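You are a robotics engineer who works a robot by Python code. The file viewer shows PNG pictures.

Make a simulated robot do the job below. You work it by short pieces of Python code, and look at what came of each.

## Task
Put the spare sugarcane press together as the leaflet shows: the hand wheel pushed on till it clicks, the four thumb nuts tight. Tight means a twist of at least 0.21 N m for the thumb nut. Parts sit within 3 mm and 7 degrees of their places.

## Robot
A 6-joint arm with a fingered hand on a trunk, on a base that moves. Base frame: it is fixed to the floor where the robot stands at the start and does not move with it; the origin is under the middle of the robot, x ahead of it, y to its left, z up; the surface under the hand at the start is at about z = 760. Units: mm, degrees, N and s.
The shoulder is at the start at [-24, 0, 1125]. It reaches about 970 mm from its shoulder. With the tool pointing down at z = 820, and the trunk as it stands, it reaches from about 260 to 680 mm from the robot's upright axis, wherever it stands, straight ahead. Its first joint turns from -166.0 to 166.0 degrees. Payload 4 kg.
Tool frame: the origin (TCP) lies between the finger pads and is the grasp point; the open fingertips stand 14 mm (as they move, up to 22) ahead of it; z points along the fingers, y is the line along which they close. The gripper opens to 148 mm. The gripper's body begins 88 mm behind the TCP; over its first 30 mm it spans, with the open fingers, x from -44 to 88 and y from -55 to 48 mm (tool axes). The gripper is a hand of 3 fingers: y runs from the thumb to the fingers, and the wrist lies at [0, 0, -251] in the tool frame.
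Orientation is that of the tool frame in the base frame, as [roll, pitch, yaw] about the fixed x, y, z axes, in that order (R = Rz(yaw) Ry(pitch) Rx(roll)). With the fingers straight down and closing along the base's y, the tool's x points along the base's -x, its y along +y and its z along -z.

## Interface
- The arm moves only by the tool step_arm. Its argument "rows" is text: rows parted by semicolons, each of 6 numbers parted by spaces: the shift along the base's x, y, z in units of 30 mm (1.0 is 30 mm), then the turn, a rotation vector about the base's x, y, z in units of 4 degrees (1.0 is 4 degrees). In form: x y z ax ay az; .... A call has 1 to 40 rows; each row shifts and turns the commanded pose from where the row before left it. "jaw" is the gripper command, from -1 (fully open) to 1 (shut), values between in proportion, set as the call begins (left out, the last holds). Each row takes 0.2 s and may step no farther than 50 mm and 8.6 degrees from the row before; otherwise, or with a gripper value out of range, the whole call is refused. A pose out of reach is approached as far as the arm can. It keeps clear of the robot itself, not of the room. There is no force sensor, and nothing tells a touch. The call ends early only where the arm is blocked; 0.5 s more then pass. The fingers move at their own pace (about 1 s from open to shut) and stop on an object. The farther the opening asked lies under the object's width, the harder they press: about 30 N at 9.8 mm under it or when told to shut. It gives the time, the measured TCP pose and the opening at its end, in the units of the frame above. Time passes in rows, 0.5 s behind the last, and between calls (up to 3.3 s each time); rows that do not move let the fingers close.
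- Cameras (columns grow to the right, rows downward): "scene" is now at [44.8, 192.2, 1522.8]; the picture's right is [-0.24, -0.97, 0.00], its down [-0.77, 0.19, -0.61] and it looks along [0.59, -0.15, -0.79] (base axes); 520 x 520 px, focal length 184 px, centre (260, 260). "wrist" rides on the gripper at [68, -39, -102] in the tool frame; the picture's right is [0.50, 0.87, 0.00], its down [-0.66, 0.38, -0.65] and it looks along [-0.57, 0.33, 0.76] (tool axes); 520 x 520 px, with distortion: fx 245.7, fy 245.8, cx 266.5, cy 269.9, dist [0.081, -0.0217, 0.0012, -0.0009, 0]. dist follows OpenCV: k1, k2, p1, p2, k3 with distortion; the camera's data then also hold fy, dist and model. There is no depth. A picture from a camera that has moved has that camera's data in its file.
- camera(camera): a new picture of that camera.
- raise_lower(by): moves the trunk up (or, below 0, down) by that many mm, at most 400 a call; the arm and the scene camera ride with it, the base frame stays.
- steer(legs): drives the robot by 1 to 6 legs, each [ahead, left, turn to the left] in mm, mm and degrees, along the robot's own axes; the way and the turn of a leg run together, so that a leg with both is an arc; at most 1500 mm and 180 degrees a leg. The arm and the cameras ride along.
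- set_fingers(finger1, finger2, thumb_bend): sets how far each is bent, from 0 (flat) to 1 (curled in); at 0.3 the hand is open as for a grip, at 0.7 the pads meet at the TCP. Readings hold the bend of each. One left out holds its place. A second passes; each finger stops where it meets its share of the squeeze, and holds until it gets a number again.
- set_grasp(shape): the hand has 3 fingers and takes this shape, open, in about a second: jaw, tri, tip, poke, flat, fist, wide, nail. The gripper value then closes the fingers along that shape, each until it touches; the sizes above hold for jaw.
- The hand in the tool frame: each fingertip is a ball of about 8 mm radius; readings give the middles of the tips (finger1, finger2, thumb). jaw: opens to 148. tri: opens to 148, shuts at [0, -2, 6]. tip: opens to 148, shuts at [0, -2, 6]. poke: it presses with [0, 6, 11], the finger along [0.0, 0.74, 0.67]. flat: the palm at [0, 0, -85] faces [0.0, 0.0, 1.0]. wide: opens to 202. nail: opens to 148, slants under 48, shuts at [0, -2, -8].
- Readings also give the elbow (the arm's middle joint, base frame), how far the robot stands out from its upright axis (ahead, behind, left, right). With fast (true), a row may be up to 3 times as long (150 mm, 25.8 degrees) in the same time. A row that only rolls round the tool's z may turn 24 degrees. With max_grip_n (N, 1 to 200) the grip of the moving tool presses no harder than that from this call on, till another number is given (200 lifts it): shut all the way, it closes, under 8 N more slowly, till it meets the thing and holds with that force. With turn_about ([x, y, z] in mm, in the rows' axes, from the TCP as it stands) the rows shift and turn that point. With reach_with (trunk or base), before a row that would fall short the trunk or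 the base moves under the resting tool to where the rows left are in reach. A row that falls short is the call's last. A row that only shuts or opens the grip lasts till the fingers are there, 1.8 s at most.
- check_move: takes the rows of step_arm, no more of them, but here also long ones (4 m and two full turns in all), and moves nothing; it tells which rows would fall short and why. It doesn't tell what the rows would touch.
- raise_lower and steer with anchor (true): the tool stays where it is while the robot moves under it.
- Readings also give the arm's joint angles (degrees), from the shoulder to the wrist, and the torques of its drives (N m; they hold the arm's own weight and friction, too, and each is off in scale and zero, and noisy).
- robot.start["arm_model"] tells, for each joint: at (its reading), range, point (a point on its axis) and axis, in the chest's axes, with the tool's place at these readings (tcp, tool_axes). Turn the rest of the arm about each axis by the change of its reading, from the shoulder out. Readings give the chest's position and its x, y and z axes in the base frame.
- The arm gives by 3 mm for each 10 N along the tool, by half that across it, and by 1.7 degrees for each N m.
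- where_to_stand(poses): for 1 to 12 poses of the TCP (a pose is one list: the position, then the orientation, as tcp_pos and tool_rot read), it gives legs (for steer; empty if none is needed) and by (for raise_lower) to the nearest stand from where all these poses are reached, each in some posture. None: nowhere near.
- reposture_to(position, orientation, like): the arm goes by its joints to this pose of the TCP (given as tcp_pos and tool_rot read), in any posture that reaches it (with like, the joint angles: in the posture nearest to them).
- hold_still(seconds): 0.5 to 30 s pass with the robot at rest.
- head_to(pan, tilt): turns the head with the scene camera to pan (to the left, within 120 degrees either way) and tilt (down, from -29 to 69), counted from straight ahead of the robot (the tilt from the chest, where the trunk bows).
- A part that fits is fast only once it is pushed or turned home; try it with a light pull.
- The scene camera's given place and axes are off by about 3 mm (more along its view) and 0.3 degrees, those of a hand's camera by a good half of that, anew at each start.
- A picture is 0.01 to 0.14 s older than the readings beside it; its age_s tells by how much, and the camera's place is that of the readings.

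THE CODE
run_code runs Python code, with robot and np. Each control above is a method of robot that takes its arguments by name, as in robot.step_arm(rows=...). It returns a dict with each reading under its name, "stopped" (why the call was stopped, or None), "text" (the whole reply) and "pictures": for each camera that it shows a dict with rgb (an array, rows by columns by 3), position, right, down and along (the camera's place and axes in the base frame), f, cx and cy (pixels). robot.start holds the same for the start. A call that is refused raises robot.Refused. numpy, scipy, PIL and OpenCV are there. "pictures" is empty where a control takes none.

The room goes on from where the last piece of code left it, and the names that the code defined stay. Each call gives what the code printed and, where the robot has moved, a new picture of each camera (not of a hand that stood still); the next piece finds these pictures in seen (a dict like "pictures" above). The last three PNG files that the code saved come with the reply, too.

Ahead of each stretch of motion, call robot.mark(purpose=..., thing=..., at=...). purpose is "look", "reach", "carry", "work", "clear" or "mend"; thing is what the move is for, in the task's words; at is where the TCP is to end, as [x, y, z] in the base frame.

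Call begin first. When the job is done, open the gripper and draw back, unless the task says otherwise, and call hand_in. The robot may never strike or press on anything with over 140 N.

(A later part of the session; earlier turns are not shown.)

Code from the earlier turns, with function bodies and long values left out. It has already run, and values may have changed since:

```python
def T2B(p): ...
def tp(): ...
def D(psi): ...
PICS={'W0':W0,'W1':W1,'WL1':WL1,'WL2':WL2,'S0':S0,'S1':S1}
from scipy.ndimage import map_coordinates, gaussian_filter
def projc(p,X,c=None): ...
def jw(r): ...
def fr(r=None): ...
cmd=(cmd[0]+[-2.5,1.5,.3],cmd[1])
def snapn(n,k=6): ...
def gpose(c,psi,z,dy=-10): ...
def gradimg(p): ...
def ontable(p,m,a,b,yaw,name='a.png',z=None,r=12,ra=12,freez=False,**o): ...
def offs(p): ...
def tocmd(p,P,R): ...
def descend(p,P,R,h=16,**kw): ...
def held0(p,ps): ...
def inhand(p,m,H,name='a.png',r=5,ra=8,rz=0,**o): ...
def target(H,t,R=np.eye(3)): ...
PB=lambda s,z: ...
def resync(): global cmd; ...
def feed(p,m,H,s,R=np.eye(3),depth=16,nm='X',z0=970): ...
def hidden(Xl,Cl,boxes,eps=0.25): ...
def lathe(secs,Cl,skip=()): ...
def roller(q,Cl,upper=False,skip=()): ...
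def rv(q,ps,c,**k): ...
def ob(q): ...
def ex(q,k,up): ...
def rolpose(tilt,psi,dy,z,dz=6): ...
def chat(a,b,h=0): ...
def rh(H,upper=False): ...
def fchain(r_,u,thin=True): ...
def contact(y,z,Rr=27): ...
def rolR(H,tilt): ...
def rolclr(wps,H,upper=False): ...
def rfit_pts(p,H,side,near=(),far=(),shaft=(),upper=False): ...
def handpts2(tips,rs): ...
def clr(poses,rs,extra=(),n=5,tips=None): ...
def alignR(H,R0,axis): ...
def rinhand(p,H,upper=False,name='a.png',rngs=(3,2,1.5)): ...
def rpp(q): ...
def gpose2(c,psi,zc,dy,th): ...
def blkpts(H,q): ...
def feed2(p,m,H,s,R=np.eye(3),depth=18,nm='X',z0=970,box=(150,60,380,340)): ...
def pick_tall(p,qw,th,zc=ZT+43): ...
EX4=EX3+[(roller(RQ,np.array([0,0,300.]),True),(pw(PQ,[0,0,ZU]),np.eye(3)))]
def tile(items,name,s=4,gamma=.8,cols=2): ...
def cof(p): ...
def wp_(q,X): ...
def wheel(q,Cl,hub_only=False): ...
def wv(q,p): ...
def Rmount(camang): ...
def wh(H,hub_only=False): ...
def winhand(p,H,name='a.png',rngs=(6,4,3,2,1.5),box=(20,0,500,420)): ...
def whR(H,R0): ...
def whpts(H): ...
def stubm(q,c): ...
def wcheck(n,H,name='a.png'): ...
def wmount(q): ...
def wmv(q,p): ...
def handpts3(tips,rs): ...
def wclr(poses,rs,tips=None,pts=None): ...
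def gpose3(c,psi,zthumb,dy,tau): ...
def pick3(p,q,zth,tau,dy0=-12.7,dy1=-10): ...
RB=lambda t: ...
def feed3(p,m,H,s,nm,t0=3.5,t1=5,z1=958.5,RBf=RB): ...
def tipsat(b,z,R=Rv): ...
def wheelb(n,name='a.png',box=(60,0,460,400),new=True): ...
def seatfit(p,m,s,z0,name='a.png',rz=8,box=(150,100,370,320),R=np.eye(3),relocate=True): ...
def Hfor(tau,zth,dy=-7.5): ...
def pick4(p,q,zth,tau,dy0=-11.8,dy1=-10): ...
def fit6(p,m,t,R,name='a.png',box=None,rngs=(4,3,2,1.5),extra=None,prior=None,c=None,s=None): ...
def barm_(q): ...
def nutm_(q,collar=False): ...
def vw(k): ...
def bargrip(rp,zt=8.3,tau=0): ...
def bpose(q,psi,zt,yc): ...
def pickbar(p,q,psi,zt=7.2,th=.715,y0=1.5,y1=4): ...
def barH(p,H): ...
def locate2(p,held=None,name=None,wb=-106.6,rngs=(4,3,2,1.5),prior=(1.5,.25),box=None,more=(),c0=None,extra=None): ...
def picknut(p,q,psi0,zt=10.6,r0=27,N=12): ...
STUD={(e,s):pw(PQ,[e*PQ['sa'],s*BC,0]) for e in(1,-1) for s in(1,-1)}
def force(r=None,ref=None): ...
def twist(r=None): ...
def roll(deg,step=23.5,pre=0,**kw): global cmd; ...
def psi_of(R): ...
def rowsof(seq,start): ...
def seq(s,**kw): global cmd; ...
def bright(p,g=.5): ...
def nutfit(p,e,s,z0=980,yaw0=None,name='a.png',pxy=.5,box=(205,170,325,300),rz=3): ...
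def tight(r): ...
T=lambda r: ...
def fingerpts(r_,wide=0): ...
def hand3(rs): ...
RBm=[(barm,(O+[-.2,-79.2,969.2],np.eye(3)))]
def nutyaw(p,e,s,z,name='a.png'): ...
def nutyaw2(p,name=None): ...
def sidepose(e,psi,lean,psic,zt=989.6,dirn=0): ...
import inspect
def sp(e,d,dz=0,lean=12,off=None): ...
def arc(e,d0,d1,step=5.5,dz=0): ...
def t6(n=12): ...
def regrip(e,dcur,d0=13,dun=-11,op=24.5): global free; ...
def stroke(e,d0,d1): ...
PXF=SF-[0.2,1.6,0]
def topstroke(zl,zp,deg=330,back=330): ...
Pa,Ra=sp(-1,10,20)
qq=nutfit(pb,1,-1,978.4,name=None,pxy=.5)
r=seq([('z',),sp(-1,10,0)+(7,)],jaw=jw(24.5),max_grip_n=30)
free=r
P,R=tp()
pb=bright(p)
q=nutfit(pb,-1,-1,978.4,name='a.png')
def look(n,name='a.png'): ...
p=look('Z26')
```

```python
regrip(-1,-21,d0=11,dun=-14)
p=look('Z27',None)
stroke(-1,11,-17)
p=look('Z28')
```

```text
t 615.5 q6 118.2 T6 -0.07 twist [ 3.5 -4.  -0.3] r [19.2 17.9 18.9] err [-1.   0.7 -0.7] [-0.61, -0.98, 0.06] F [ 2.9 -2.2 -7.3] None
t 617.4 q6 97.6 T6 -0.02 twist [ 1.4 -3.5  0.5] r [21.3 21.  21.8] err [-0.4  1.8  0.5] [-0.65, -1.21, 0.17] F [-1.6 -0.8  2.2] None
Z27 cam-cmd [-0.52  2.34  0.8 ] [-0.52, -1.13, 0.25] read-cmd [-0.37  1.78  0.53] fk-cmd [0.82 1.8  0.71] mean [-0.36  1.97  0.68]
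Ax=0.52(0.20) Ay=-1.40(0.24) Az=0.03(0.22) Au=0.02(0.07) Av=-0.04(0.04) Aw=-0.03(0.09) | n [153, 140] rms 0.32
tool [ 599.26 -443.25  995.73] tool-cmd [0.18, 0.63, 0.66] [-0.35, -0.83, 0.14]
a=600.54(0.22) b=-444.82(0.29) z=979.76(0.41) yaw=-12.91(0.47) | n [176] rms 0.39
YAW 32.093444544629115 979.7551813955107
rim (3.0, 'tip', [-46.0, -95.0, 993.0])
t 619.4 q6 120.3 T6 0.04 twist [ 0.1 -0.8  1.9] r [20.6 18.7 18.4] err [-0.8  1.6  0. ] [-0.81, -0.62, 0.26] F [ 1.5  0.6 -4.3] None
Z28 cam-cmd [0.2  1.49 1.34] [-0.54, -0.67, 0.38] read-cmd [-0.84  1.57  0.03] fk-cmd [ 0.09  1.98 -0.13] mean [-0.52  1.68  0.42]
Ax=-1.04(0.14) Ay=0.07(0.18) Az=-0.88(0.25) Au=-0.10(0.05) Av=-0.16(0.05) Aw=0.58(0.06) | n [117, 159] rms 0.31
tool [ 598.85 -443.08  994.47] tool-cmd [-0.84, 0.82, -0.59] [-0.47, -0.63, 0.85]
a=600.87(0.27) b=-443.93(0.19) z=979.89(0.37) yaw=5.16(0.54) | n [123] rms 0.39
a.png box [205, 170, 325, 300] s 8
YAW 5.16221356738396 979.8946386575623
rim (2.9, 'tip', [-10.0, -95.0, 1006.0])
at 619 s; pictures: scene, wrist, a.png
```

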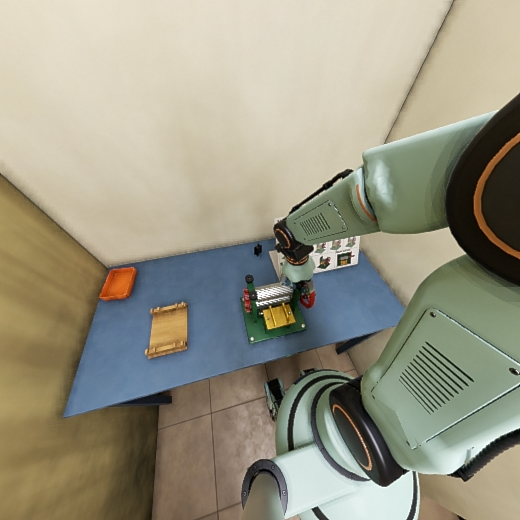

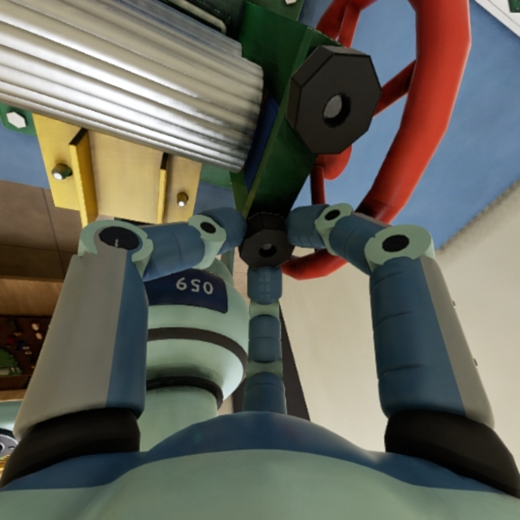

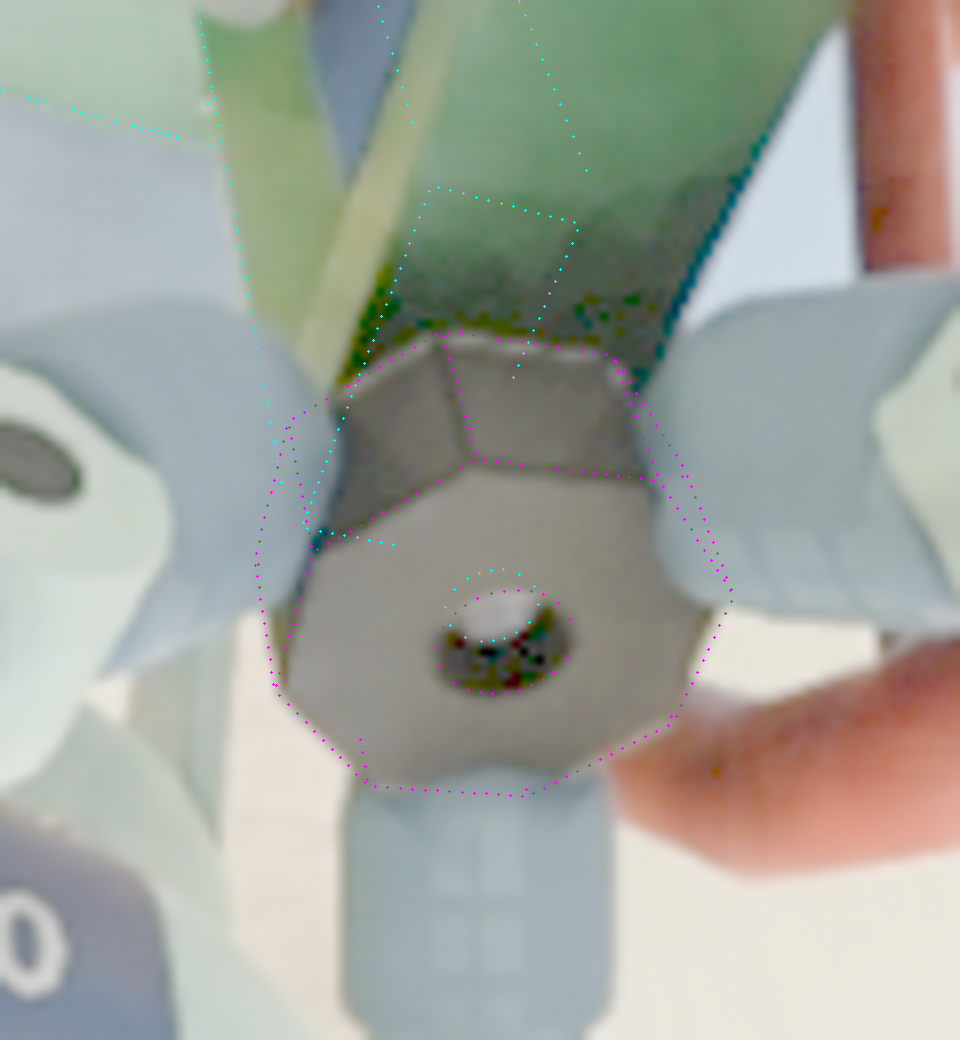

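```python
def regrip2(e,dcur,d0,dun,op=24.5):
    global free
    if dun>dcur: seq(arc(e,dcur,dun,8),jaw=1)
    r=seq([('z',)]+arc(e,dun,d0,8),jaw=jw(op));free=r
regrip2(-1,-17,11,-17,op=25)
p=look('Z29',None)
stroke(-1,11,-17)
p=look('Z30')
```

```text
t 620.9 q6 96.5 T6 -0.11 twist [3.  2.9 0.5] r [23.7 20.  21.9] err [-2.2 -0.4 -0.7] [-0.23, -0.87, 0.46] F [ 1.7 -1.4 -1.9] None
Z29 cam-cmd [-0.17  0.78  0.25] [-0.21, -0.8, 0.52] read-cmd [-2.17 -0.39 -0.67] fk-cmd [ 0.04  1.11 -0.18] mean [-1.1  0.5 -0.2]
Ax=1.06(0.20) Ay=-0.93(0.23) Az=0.31(0.21) Au=0.02(0.06) Av=-0.02(0.04) Aw=-0.07(0.09) | n [155, 147] rms 0.31
tool [ 598.98 -444.22  995.14] tool-cmd [-0.1, -0.34, 0.07] [-0.13, -0.58, 0.29]
a=599.85(0.15) b=-445.48(0.22) z=978.56(0.31) yaw=6.94(0.33) | n [205] rms 0.34
YAW 6.944311318722995 978.5595560501317
rim (4.6, 'tip', [-47.0, -94.0, 993.0])
t 622.9 q6 119.9 T6 0.2 twist [-0.5 -5.   0.6] r [19.9 17.4 20.3] err [-2.7 -0.5 -1.1] [-0.69, -0.54, 0.76] F [-1.6 -0.9 -5.8] None
Z30 cam-cmd [ 0.14  0.52 -0.14] [-0.62, -0.57, 0.92] read-cmd [-2.71 -0.48 -1.07] fk-cmd [-0.47  0.67 -0.53] mean [-1.35  0.24 -0.58]
Ax=-0.33(0.15) Ay=0.41(0.17) Az=-0.03(0.26) Au=0.13(0.05) Av=-0.12(0.05) Aw=0.72(0.06) | n [117, 163] rms 0.31
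tool [ 598.78 -444.01  994.2 ] tool-cmd [-0.91, -0.1, -0.87] [-0.31, -0.53, 1.36]
a=600.90(0.28) b=-443.94(0.17) z=979.54(0.40) yaw=-11.70(0.53) | n [133] rms 0.40
a.png box [205, 170, 325, 300] s 8
YAW 33.299184869452304 979.5423085487117
rim (2.6, 'tip', [-10.0, -95.0, 1006.0])
at 623 s; pictures: scene, wrist, a.png
```

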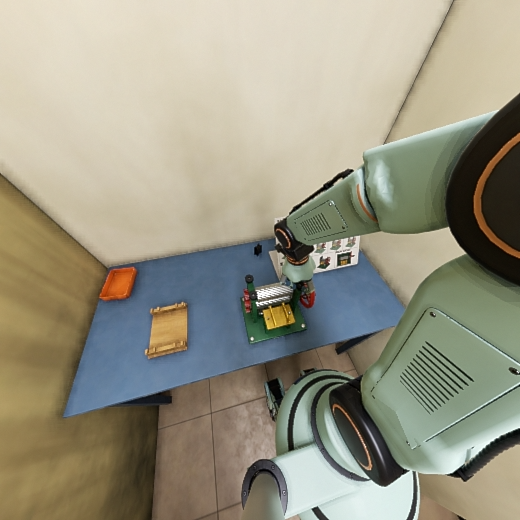

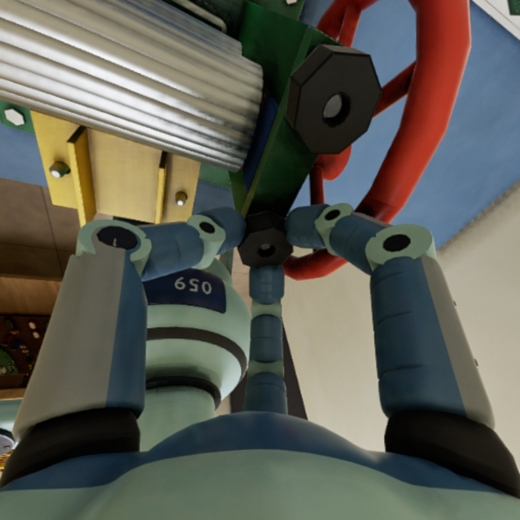

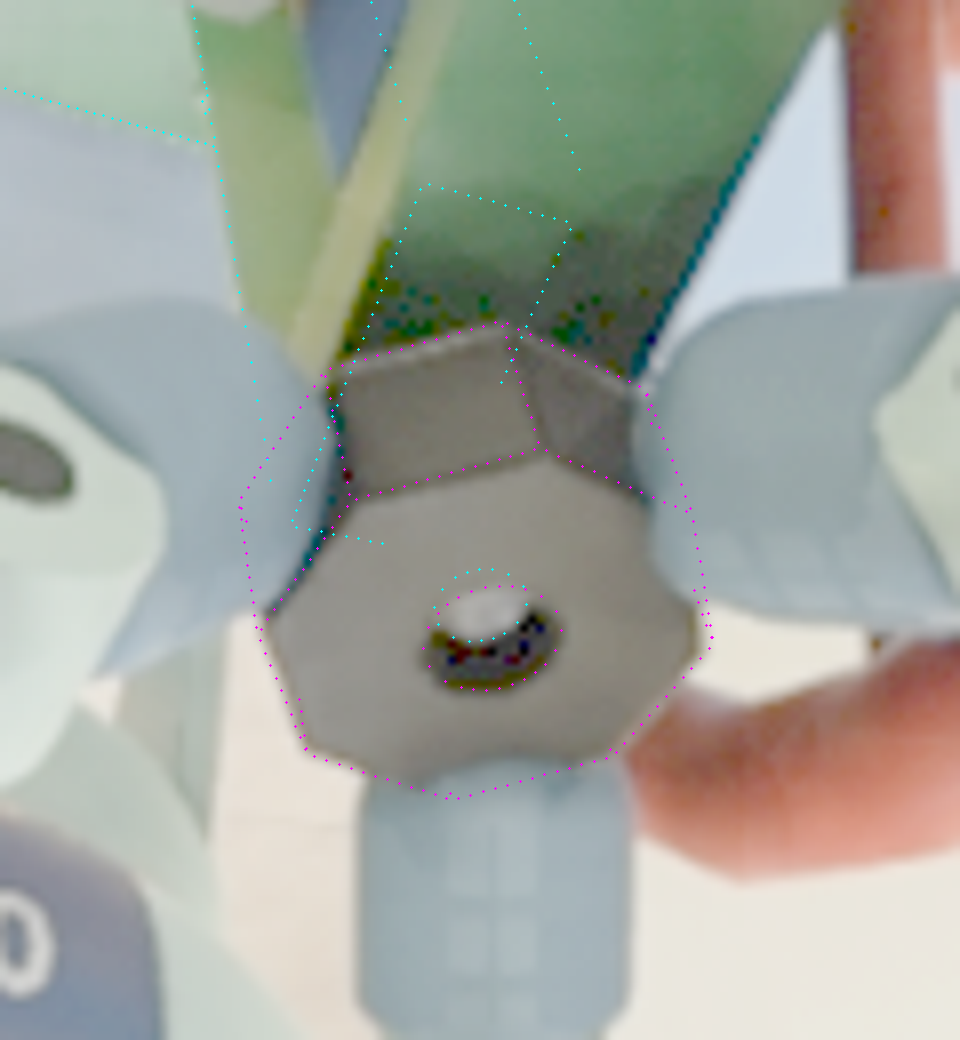

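```python
regrip2(-1,-17,11,-17,op=25.5)
p=look('Z31',None)
stroke(-1,11,-17)
p=look('Z32')
```

```text
t 624.4 q6 96.8 T6 -0.02 twist [ 0.7 -0.6 -1.3] r [21.2 20.8 22. ] err [-1.3  1.7 -0.7] [-0.33, -0.9, 0.16] F [-1.   1.6  0.5] None
Z31 cam-cmd [-0.15  0.06  0.6 ] [-0.24, -0.78, 0.35] read-cmd [-1.35  1.66 -0.67] fk-cmd [-0.03  2.32  0.26] mean [-0.84  1.35  0.06]
Ax=0.69(0.21) Ay=-0.54(0.24) Az=0.65(0.22) Au=-0.03(0.07) Av=0.01(0.04) Aw=0.04(0.09) | n [152, 146] rms 0.32
tool [ 598.97 -443.16  995.83] tool-cmd [-0.11, 0.72, 0.76] [-0.2, -0.54, 0.29]
a=600.15(0.20) b=-444.86(0.28) z=979.38(0.39) yaw=-5.92(0.41) | n [180] rms 0.39
YAW 39.07587067161141 979.379997046841
rim (4.1, 'tip', [-47.0, -95.0, 994.0])
t 626.5 q6 120.0 T6 0.01 twist [-0.6 -1.  -0.3] r [18.9 18.4 21.2] err [-1.1  1.2  0.1] [-0.73, -0.74, 0.26] F [ 2.2  1.6 -4.8] None
Z32 cam-cmd [0.53 1.89 1.99] [-0.52, -0.7, 0.45] read-cmd [-1.05  1.21  0.13] fk-cmd [0.12 1.79 0.4 ] mean [-0.47  1.63  0.84]
Ax=-0.49(0.14) Ay=-0.57(0.18) Az=-0.35(0.26) Au=-0.02(0.05) Av=-0.26(0.05) Aw=0.17(0.06) | n [123, 166] rms 0.29
tool [ 599.27 -443.1   995.23] tool-cmd [-0.41, 0.81, 0.16] [-0.38, -0.75, 0.48]
a=600.90(0.30) b=-444.11(0.16) z=980.12(0.40) yaw=13.85(0.45) | n [147] rms 0.38
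a.png box [205, 170, 325, 300] s 8
YAW 13.852999473818551 980.1170702037142
rim (4.1, 'tip', [-10.0, -94.0, 1007.0])
at 626 s; pictures: scene, wrist, a.png
```

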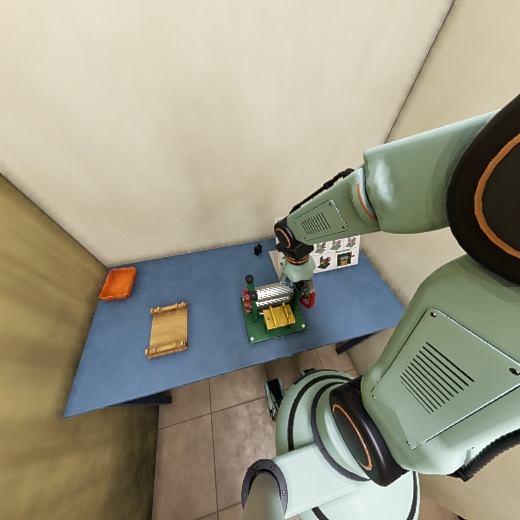

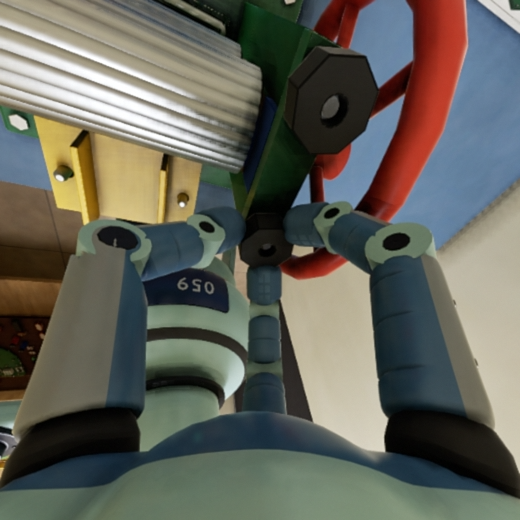

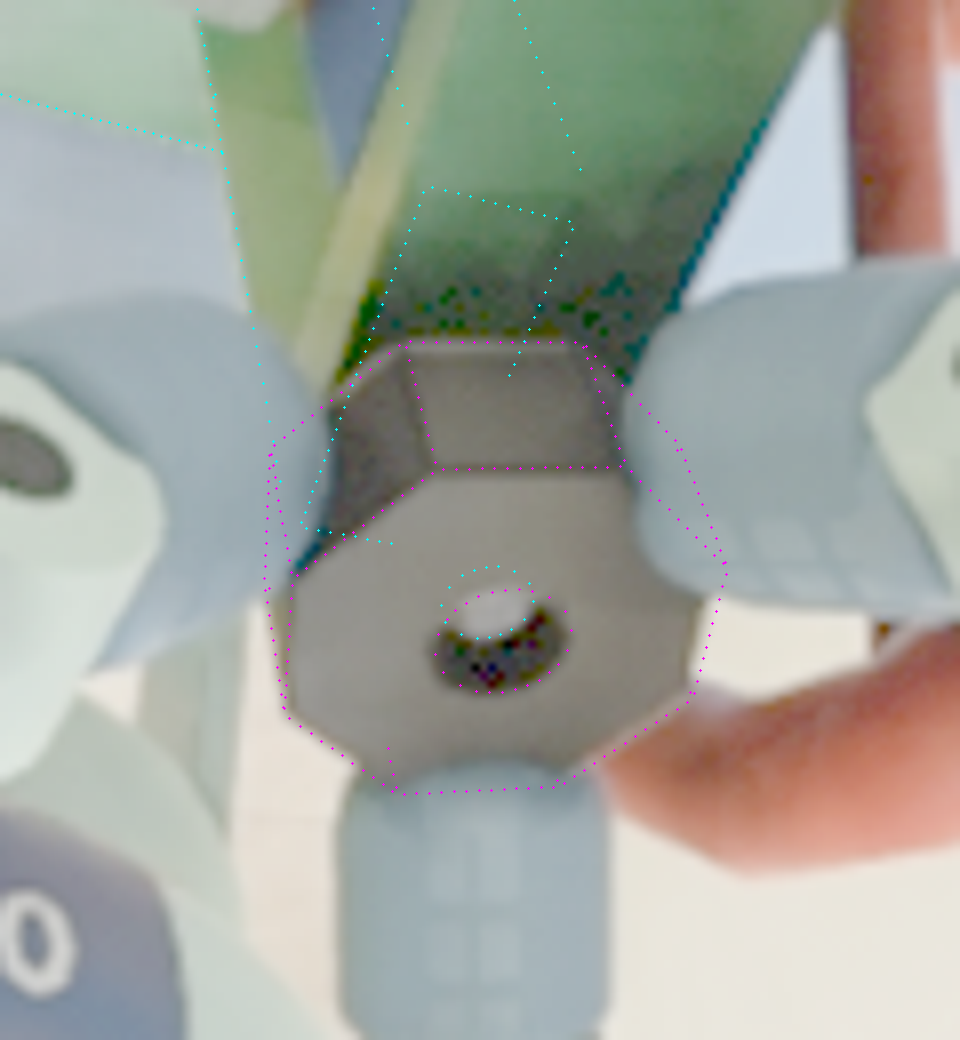

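```python
from scipy.ndimage import map_coordinates
import matplotlib
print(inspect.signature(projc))
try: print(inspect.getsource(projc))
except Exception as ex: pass
import io,contextlib
from PIL import Image
def depth(k,e,s,z0=978.4):
    p=PICS[k]
    with contextlib.redirect_stdout(io.StringIO()):
        q=nutfit(p,e,s,z0,name=None,pxy=1.0)
    c=cof(p);C=c[0];N=np.array([q['a'],q['b'],q['z']+16.6]);v=N-C;u=np.r_[v[:2]/np.linalg.norm(v[:2]),0];w=np.array([-u[1],u[0],0]);th=np.arctan2(np.linalg.norm(v[:2]),-v[2])
    g=np.arange(-7,7.01,.1);U,Wd=np.meshgrid(g,g,indexing='ij');X=N+U[...,None]*u+Wd[...,None]*w
    uv=projc(p,X.reshape(-1,3),c) 
    if isinstance(uv,tuple): uv=uv[0]
    im=map_coordinates(p['rgb'].astype(float).mean(2),[uv[:,1],uv[:,0]],order=3).reshape(U.shape)
    return im,np.degrees(th),q
ims=[]
for k,e,s in [('N17',1,1),('N24',-1,1),('Z2',1,-1),('Z4',1,-1),('Z6',1,-1),('Z8',1,-1),('Z15',-1,-1),('Z23',-1,-1),('Z25',-1,-1),('Z27',-1,-1),('Z31',-1,-1),('Z32',-1,-1)]:
    try: im,th,q=depth(k,e,s,983 if k=='Z15' else 978.4)
    except Exception as ex: print(k,ex);continue
    pr=im[:,62:79].mean(1);g=np.arange(-7,7.01,.1);d=np.gradient(gaussian_filter(pr,2))
    i1=30+np.argmin(d[30:100]);i2=100+np.argmax(d[100:135])
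    print(k,'theta',round(th,1),'s1',g[i1].round(1),'s2',g[i2].round(1),'depth',round((4-4.5+g[i2]-g[i1])/np.tan(np.radians(th)),2),'depth by centre',round((4-g[i1])/np.tan(np.radians(th)),2))
    ims.append(np.clip((im-im.min())/(im.max()-im.min())*255,0,255))
Image.fromarray(np.vstack([np.hstack(ims[:6]),np.hstack(ims[6:12])]).astype(np.uint8)).resize((1692,564)).save('a.png')
```

```text
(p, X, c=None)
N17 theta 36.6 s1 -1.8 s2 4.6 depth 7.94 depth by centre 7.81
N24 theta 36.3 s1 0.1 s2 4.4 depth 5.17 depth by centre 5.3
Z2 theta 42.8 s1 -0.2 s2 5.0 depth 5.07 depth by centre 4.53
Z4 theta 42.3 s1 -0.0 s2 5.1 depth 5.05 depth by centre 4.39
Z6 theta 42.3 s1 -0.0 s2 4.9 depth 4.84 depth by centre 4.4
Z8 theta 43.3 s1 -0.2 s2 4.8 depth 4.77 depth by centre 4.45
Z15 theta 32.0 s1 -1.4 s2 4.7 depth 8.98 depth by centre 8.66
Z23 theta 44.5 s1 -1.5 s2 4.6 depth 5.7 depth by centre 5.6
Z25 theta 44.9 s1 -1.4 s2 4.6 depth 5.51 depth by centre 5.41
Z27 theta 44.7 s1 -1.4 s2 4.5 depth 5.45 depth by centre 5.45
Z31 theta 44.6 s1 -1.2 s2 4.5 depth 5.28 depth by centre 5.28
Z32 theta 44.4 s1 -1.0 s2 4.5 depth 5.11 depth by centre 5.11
at 626 s; pictures: a.png
```

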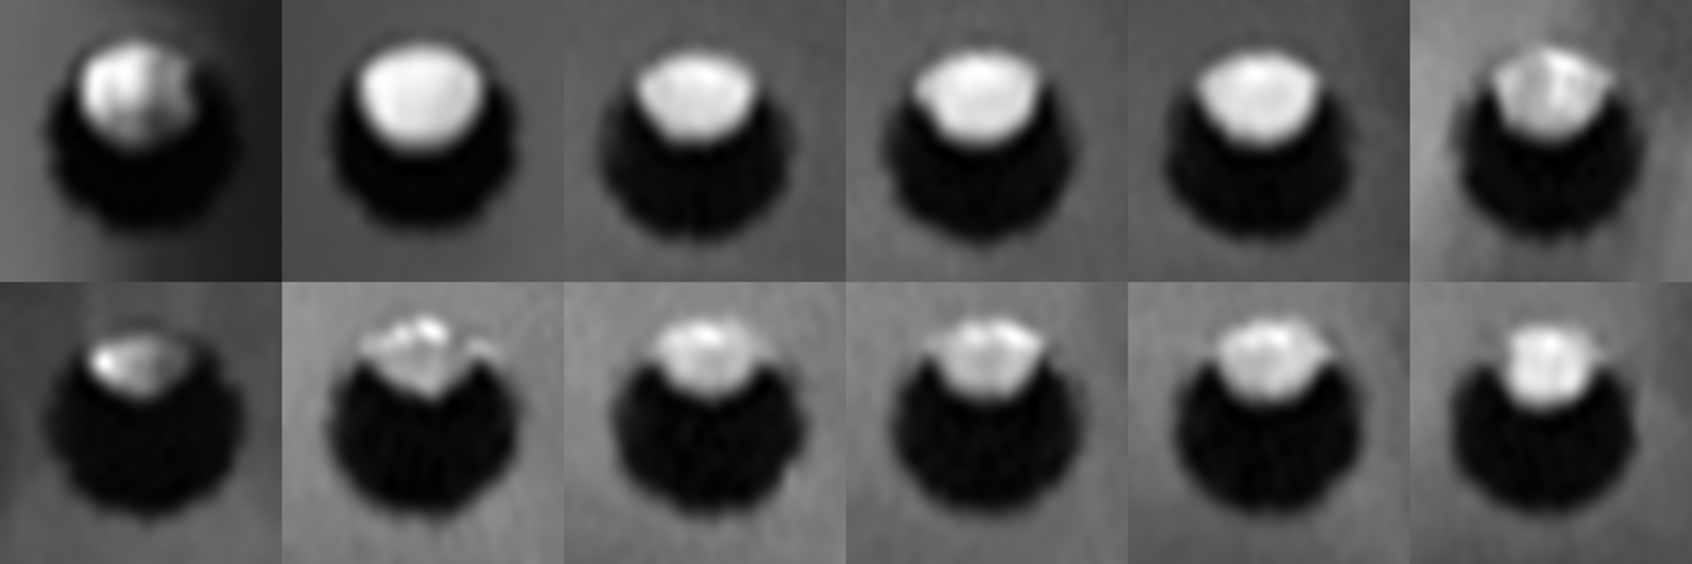

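```python
for k in ['Z2','Z3','Z4','Z5','Z6','Z7','Z8','Z23','Z24','Z25','Z26','Z27','Z28','Z29','Z30','Z31','Z32']:
    rd=PICS[k]['rd'];tips=np.array(rd['fingertips']);pp=PICS[k]
    pb=bright(pp)
    with contextlib.redirect_stdout(io.StringIO()): locate2(pb,None,None,wb=None,more=RBm,extra=EX4)
    Pl,Rl=pb['loc'];X=tips@Rl.T+Pl;e=1 if k in ['Z2','Z3','Z4','Z5','Z6','Z7','Z8'] else -1
    Y=X-STUD[e,-1];dbar=np.hypot(np.maximum(np.abs(Y[:,1])-10.8,0),Y[:,2]-978.4)
    print(k,rd['grip_width'],rd['bend'],'r',np.hypot(tips[:,0],tips[:,1]).round(1),'tz',tips[:,2],'z',X[:,2].round(1),'rho',np.hypot(Y[:,0],Y[:,1]).round(1),'dbar',dbar.round(1),'T6',rd['joint torques'][-1])
```

```text
Z2 32.6 [0.61, 0.62, 0.61] r [24.1 23.4 24.2] tz [6.2 5.7 5.6] z [991.3 990.5 983.4] rho [23.9 23.7 23.3] dbar [12.9 12.5 13.4] T6 -0.06
Z3 25.5 [0.65, 0.65, 0.63] r [17.9 18.8 18.8] tz [4.5 5.1 4.9] z [990.6 990.  984. ] rho [17.  19.4 18.4] dbar [12.5 11.6  8.4] T6 -0.04
Z4 32.7 [0.62, 0.62, 0.61] r [22.6 23.1 22.2] tz [6.5 6.2 5. ] z [990.6 989.8 984.4] rho [21.6 24.5 21.3] dbar [12.2 11.9 11.9] T6 -0.12
Z5 29.0 [0.64, 0.65, 0.62] r [20.2 17.4 18.8] tz [3.8 3.8 3.9] z [995.  994.7 988.5] rho [19.8 17.1 18.7] dbar [17.2 16.3 11.8] T6 0.19
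Z6 34.2 [0.63, 0.64, 0.61] r [21.5 21.2 22.2] tz [3.7 4.9 3.7] z [993.6 990.4 985.6] rho [20.7 22.2 21.3] dbar [15.2 12.  12.6] T6 0.01
Z7 30.7 [0.65, 0.65, 0.62] r [18.6 18.3 18.2] tz [3.4 4.5 3.2] z [992.1 991.2 986.5] rho [18.3 18.8 17.4] dbar [13.8 12.8  9.6] T6 0.28
Z8 31.2 [0.66, 0.64, 0.62] r [18.5 20.  18.2] tz [2.1 4.9 3.2] z [993.6 989.8 986.2] rho [18.8 19.8 17.5] dbar [15.6 11.4  9.6] T6 0.45
Z23 33.9 [0.61, 0.61, 0.61] r [24.7 23.9 24.1] tz [6.7 6.  5.6] z [992.  993.4 985.7] rho [23.8 24.8 23.5] dbar [13.6 16.4 13.6] T6 0.0
Z24 26.0 [0.64, 0.65, 0.63] r [19.2 18.4 18.3] tz [5.9 5.7 3.3] z [990.5 990.9 987.4] rho [17.4 19.7 18.9] dbar [12.1 12.5 12. ] T6 0.06
Z25 31.4 [0.62, 0.63, 0.61] r [22.1 22.7 22.1] tz [5.5 5.3 4.5] z [992.4 993.  986.4] rho [21.4 23.4 21.6] dbar [14.  15.4 12.5] T6 -0.08
Z26 27.5 [0.64, 0.65, 0.62] r [20.3 18.2 18.9] tz [5.8 5.  3.9] z [990.1 991.7 986. ] rho [19.2 19.4 18.4] dbar [12.  13.3 10.6] T6 0.26
Z27 32.3 [0.63, 0.63, 0.61] r [21.3 21.  21.8] tz [4.7 5.2 4.3] z [993.3 993.4 986.8] rho [20.6 21.4 21.5] dbar [14.9 16.  12.6] T6 -0.02
Z28 30.4 [0.64, 0.65, 0.62] r [20.6 18.7 18.4] tz [4.9 4.1 4. ] z [991.6 992.7 986.6] rho [19.2 20.  17.9] dbar [13.4 14.3 10.8] T6 0.04
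Z29 34.6 [0.62, 0.64, 0.61] r [23.7 20.  21.9] tz [4.8 4.  5. ] z [992.9 993.4 985.6] rho [22.9 21.3 20.7] dbar [14.5 15.6 11.1] T6 -0.11
Z30 31.9 [0.64, 0.66, 0.61] r [19.9 17.4 20.3] tz [4.7 3.4 2.9] z [991.4 993.2 987.1] rho [19.1 19.  19.2] dbar [13.2 14.8 12. ] T6 0.2
Z31 35.1 [0.63, 0.64, 0.6] r [21.2 20.8 22. ] tz [4.9 4.9 4.3] z [993.  993.6 987. ] rho [20.1 21.4 21.9] dbar [14.6 15.9 12.8] T6 -0.02
Z32 31.9 [0.64, 0.65, 0.61] r [18.9 18.4 21.2] tz [4.2 4.4 4.1] z [992.9 993.1 986.8] rho [17.9 19.4 20.7] dbar [14.5 14.7 12.9] T6 0.01
at 626 s; pictures: none, as the robot has not moved
```

```python
regrip2(-1,-17,13,-17,op=25.5)
p=look('Z33',None)
stroke(-1,13,-15)
p=look('Z34')
im,th,q=depth('Z34',-1,-1)
def gap(k,e=-1,s=-1):
    im,th,q=depth(k,e,s);pr=im[:,62:79].mean(1);g=np.arange(-7,7.01,.1);d=np.gradient(gaussian_filter(pr,2))
    i1=30+np.argmin(d[30:100]);i2=100+np.argmax(d[100:135]);return round((3.2-4.5+g[i2]-g[i1])/np.tan(np.radians(th)),2)
print(gap('Z33'),gap('Z34'))
```

```text
t 627.9 q6 95.2 T6 -0.06 twist [3.5 1.2 0.5] r [21.4 20.8 22.1] err [-1.1 -0.9  0.1] [-0.48, -0.98, 0.47] F [ 0.9 -1.6 -0.5] None
Z33 cam-cmd [ 0.7  -0.48  1.11] [-0.4, -1.0, 0.55] read-cmd [-1.13 -0.89  0.13] fk-cmd [0.4  0.13 0.53] mean [-0.35 -0.41  0.59]
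Ax=0.97(0.22) Ay=-0.80(0.25) Az=0.13(0.21) Au=0.03(0.08) Av=0.02(0.04) Aw=-0.41(0.10) | n [155, 142] rms 0.33
tool [ 599.09 -444.73  995.76] tool-cmd [0.05, -0.85, 0.69] [-0.25, -0.68, -0.02]
a=600.72(0.15) b=-444.41(0.23) z=979.39(0.31) yaw=15.85(0.44) | n [191] rms 0.38
YAW 15.852021816568683 979.3908190650693
rim (2.7, 'tip', [-47.0, -96.0, 994.0])
t 630.0 q6 119.1 T6 0.03 twist [ 3.9 -1.4  2.3] r [18.7 17.1 20.3] err [-1.7 -1.2 -0.4] [-0.81, -0.85, 0.06] F [ 1.2 -1.5 -3.3] None
Z34 cam-cmd [-1.1   0.09 -0.25] [-0.72, -0.81, 0.16] read-cmd [-1.73 -1.19 -0.37] fk-cmd [0.02 0.23 0.22] mean [-1.27 -0.29 -0.13]
Ax=-0.34(0.14) Ay=0.12(0.18) Az=-0.08(0.25) Au=-0.09(0.05) Av=-0.27(0.04) Aw=0.25(0.06) | n [120, 164] rms 0.30
tool [ 598.67 -444.54  994.58] tool-cmd [-0.97, -0.64, -0.49] [-0.59, -0.84, 0.36]
a=600.79(0.26) b=-444.04(0.17) z=979.34(0.39) yaw=-8.58(0.51) | n [133] rms 0.39
a.png box [205, 170, 325, 300] s 8
YAW 36.42365051527747 979.3350717387141
rim (2.9, 'tip', [-11.0, -95.0, 1008.0])
4.72 4.35
at 630 s; pictures: scene, wrist, a.png
```

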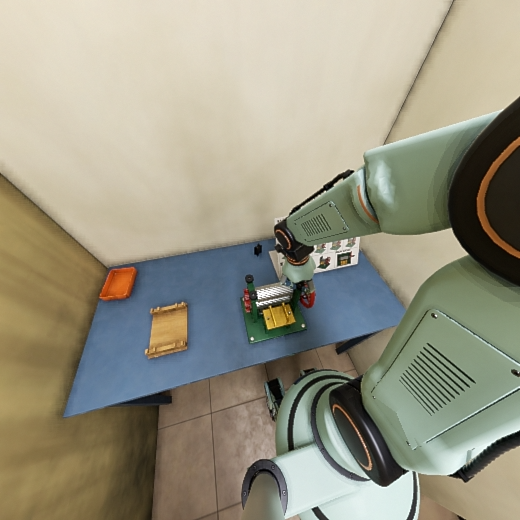

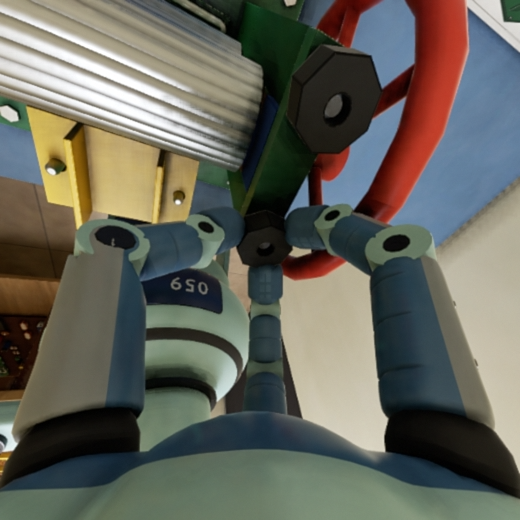

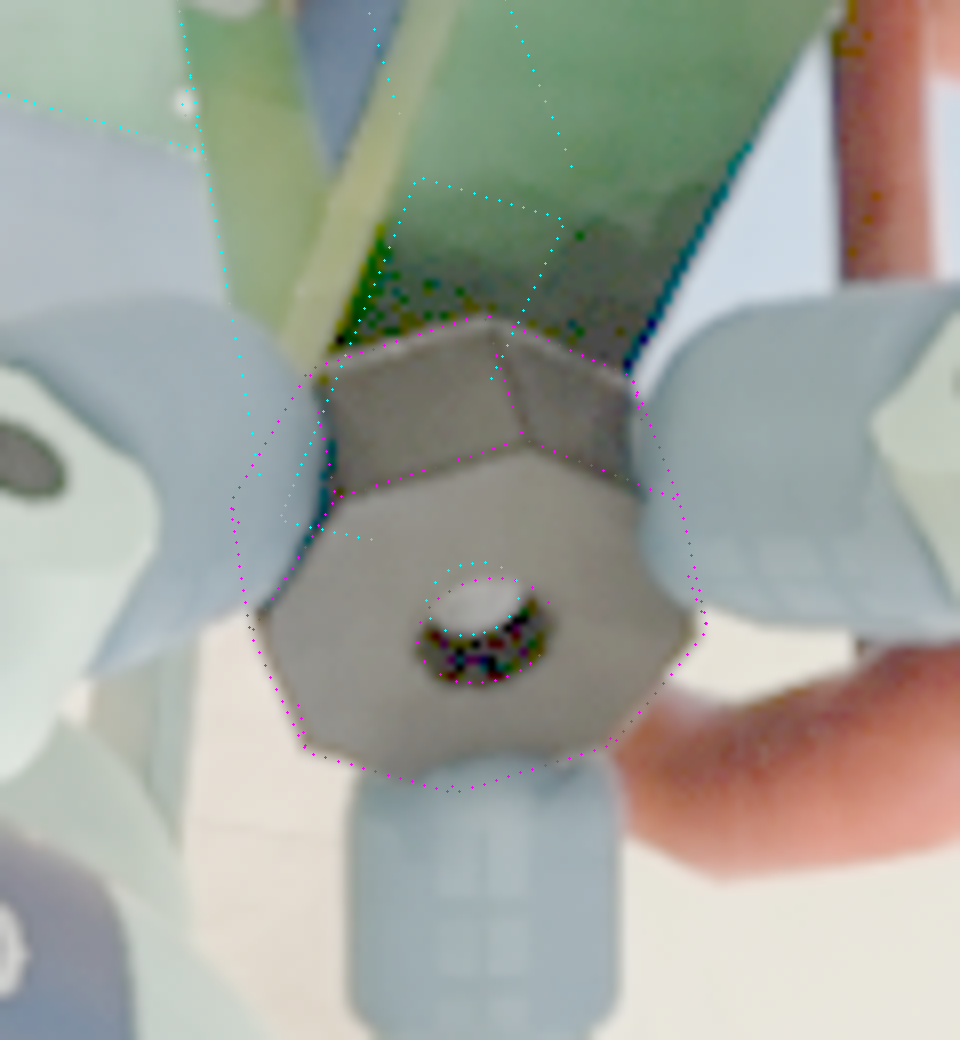

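```python
robot.mark(purpose='work',thing='thumb nut',at=T2B(PXF+[0,0,1005]).tolist())
r=seq([('z',),sp(-1,-11,19)+(7,)],jaw=jw(25.5))
R0=D(-176)
r=seq([(PXF+[0,0,1014],R0),('r',-247),(PXF+[0,0,1005.0],D(71),4.5),('r',330)],jaw=1,max_grip_n=12)
p=snapn('Z35',4);pb=bright(p);locate2(pb,None,None,wb=None,more=RBm,extra=EX4)
q=nutfit(pb,-1,-1,980,name='a.png',pxy=.3);qq=nutfit(pb,1,-1,978.4,name=None,pxy=.3);print(q['z'],qq['z'],q['yaw'],qq['yaw']);print(r['fingertips'])
```

```text
t 631.3 q6 114.2 T6 -0.04 twist [ 1.6  0.3 -0.7] r [23.3 23.4 23.2] err [-0.5 -0.5  1.2] [-0.66, -1.01, 0.06] F [-0.4  1.2  0.6] None
t 637.8 q6 167.0 T6 0.01 twist [ -9.1 -13.    3.6] r [6.7 6.  6.3] err [ 1.2 -0.4  5.3] [-1.1, 0.39, 0.49] F [ 0.3 -1.3 14.8] None
Z35 cam-cmd [2.14 0.14 5.45] [-1.16, 0.47, 0.5] read-cmd [ 1.25 -0.4   5.3 ] fk-cmd [2.14 0.69 5.18] mean [1.51 0.15 5.31]
Ax=2.01(0.21) Ay=2.56(0.15) Az=1.37(0.25) Au=-0.34(0.04) Av=0.07(0.05) Aw=1.41(0.04) | n [215, 149] rms 0.37
tool [ 602.06 -444.84 1011.41] tool-cmd [2.04, 0.86, 6.41] [-1.15, 0.39, 1.75]
a=600.43(0.22) b=-443.86(0.24) z=979.54(0.65) yaw=-12.62(0.91) | n [89] rms 0.35
a.png box [205, 170, 325, 300] s 8
a=664.43(0.04) b=-443.34(0.09) z=979.72(0.20) yaw=16.99(0.27) | n [448] rms 0.37
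979.5436279632718 979.7156604146161 -12.621721894185765 16.992490969241672
[[6.3, 2.4, 6.6], [-4.4, 4.1, 5.2], [0.4, -6.3, 6.3]]
at 638 s; pictures: scene, wrist, a.png
```

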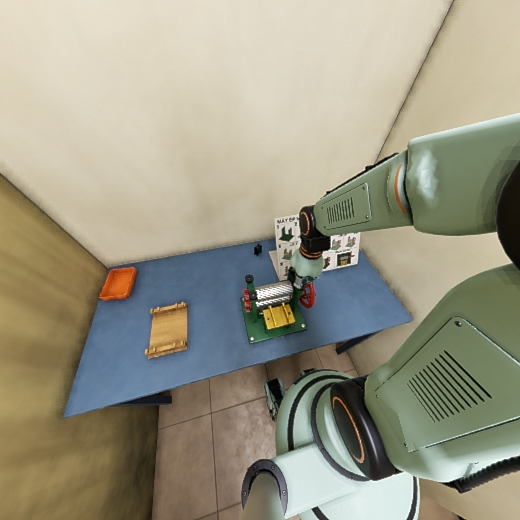

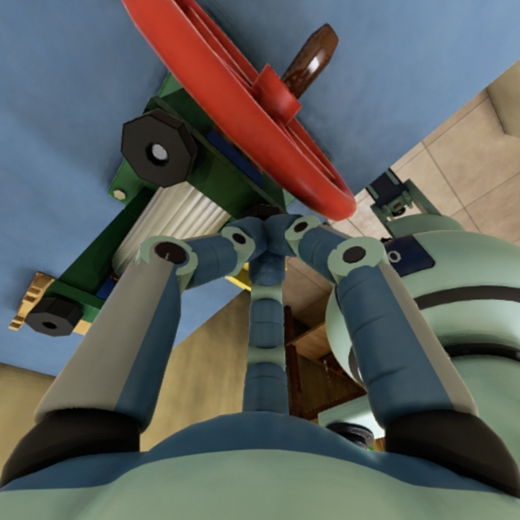

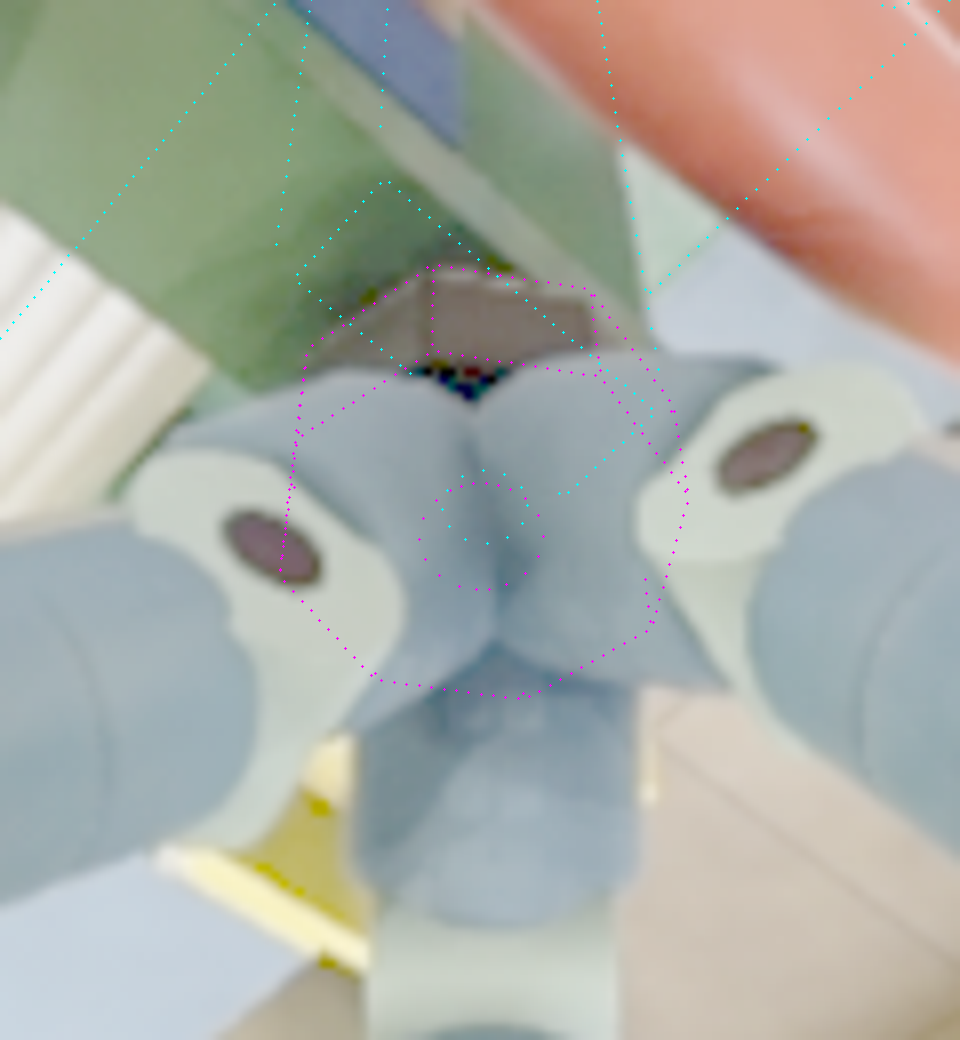

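```python
OFF=np.array([0.3,0.3,0.5])
Pa,Ra=sp(-1,11,19)
robot.mark(purpose='reach',thing='thumb nut',at=T2B(sp(-1,11)[0]).tolist())
r=seq([(cmd[0]+[0,0,8],cmd[1]),('r',-80),(Pa,Ra)],jaw=1,max_grip_n=12)
r=seq([('z',),sp(-1,11,0)+(7,)],jaw=jw(24.5),max_grip_n=30);free=r
p=look('Z36');print(gap('Z36'))
```

```text
t 639.7 q6 95.3 T6 -0.12 twist [ -9.1 -13.    3.6] r [6.7 6.  6.3] err [ 0.4  0.7 -0.1] [-0.52, -1.27, 0.17] F [-1.   0.3  1.5] None
t 641.5 q6 97.6 T6 -0.06 twist [ 0.3 -0.4  0.9] r [23.6 23.3 25.2] err [0.1 0.5 0.7] [-0.52, -1.27, 0.07] F [-0.7  0.5  0.7] None
Z36 cam-cmd [-0.16  0.09  0.37] [-0.3, -1.16, 0.12] read-cmd [0.12 0.55 0.73] fk-cmd [0.12 1.15 0.2 ] mean [-0.31  0.6   0.43]
Ax=0.31(0.21) Ay=-0.85(0.24) Az=0.35(0.23) Au=-0.03(0.07) Av=-0.03(0.04) Aw=-0.07(0.09) | n [154, 146] rms 0.33
tool [ 599.64 -443.43  995.77] tool-cmd [-0.04, -0.25, 0.81] [-0.24, -0.84, 0.02]
a=600.32(0.20) b=-445.19(0.26) z=978.87(0.38) yaw=-12.24(0.45) | n [233] rms 0.39
a.png box [205, 170, 325, 300] s 8
YAW 32.758330897447955 978.8662921112509
rim (1.9, 'tip', [-48.0, -97.0, 993.0])
4.29
at 642 s; pictures: scene, wrist, a.png
```

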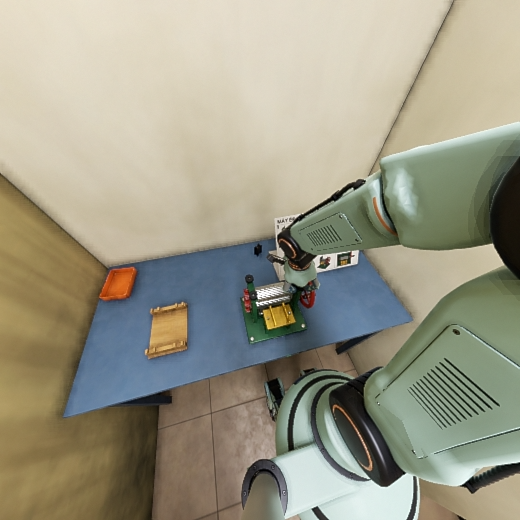

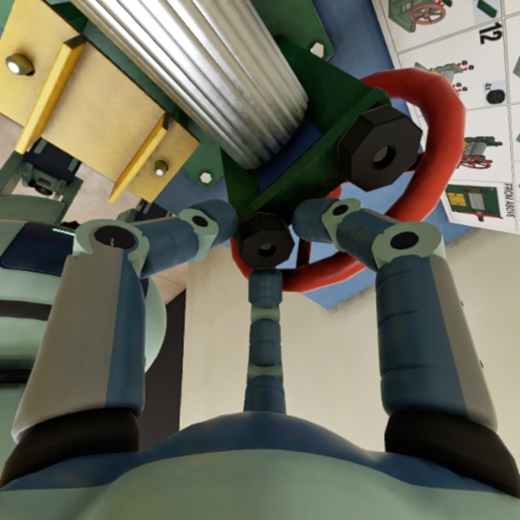

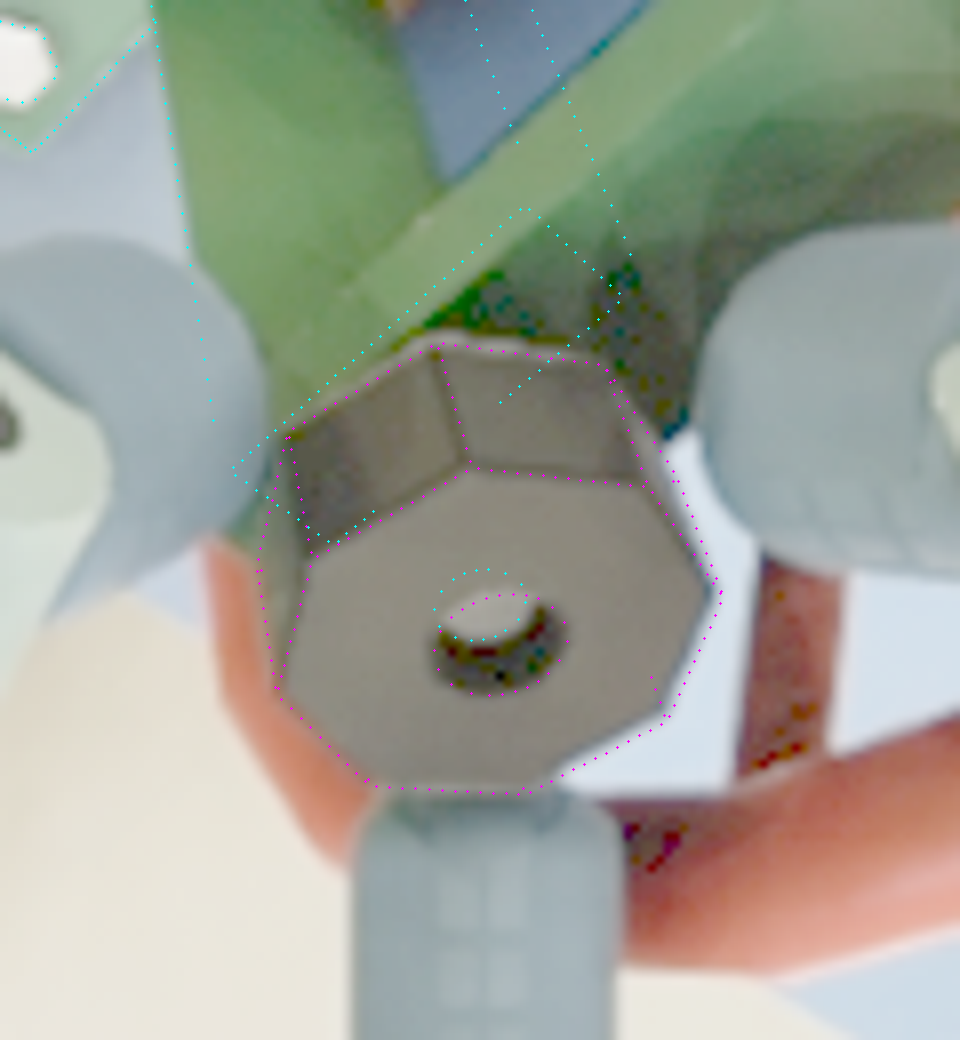

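```python
OFF=np.array([-0.2,-0.4,0.3])
robot.mark(purpose='work',thing='thumb nut',at=T2B(sp(-1,-17)[0]).tolist())
stroke(-1,11,-17)
p=look('Z37');print(gap('Z37'))
```

```text
t 643.9 q6 119.9 T6 0.12 twist [-4.1 -3.8 -0.9] r [20.3 18.2 18.3] err [-1.9  0.8 -2. ] [-0.67, -0.44, 0.56] F [-2.3  2.1 -9.6] None
Z37 cam-cmd [-0.98  1.71  0.73] [-0.53, -0.39, 0.72] read-cmd [-1.86  0.77 -1.97] fk-cmd [-1.41  1.62 -0.96] mean [-1.75  1.37 -0.73]
Ax=-1.15(0.15) Ay=0.14(0.21) Az=-0.95(0.30) Au=0.10(0.06) Av=-0.14(0.05) Aw=0.98(0.07) | n [120, 158] rms 0.35
tool [ 598.89 -442.15  993.22] tool-cmd [-1.89, 0.36, -1.95] [-0.27, -0.41, 1.48]
a=600.67(0.33) b=-444.22(0.21) z=978.63(0.42) yaw=10.09(0.54) | n [118] rms 0.39
a.png box [205, 170, 325, 300] s 8
YAW 10.093288310973968 978.6282648104454
rim (4.2, 'tip', [-7.0, -94.0, 1008.0])
3.91
at 644 s; pictures: scene, wrist, a.png
```

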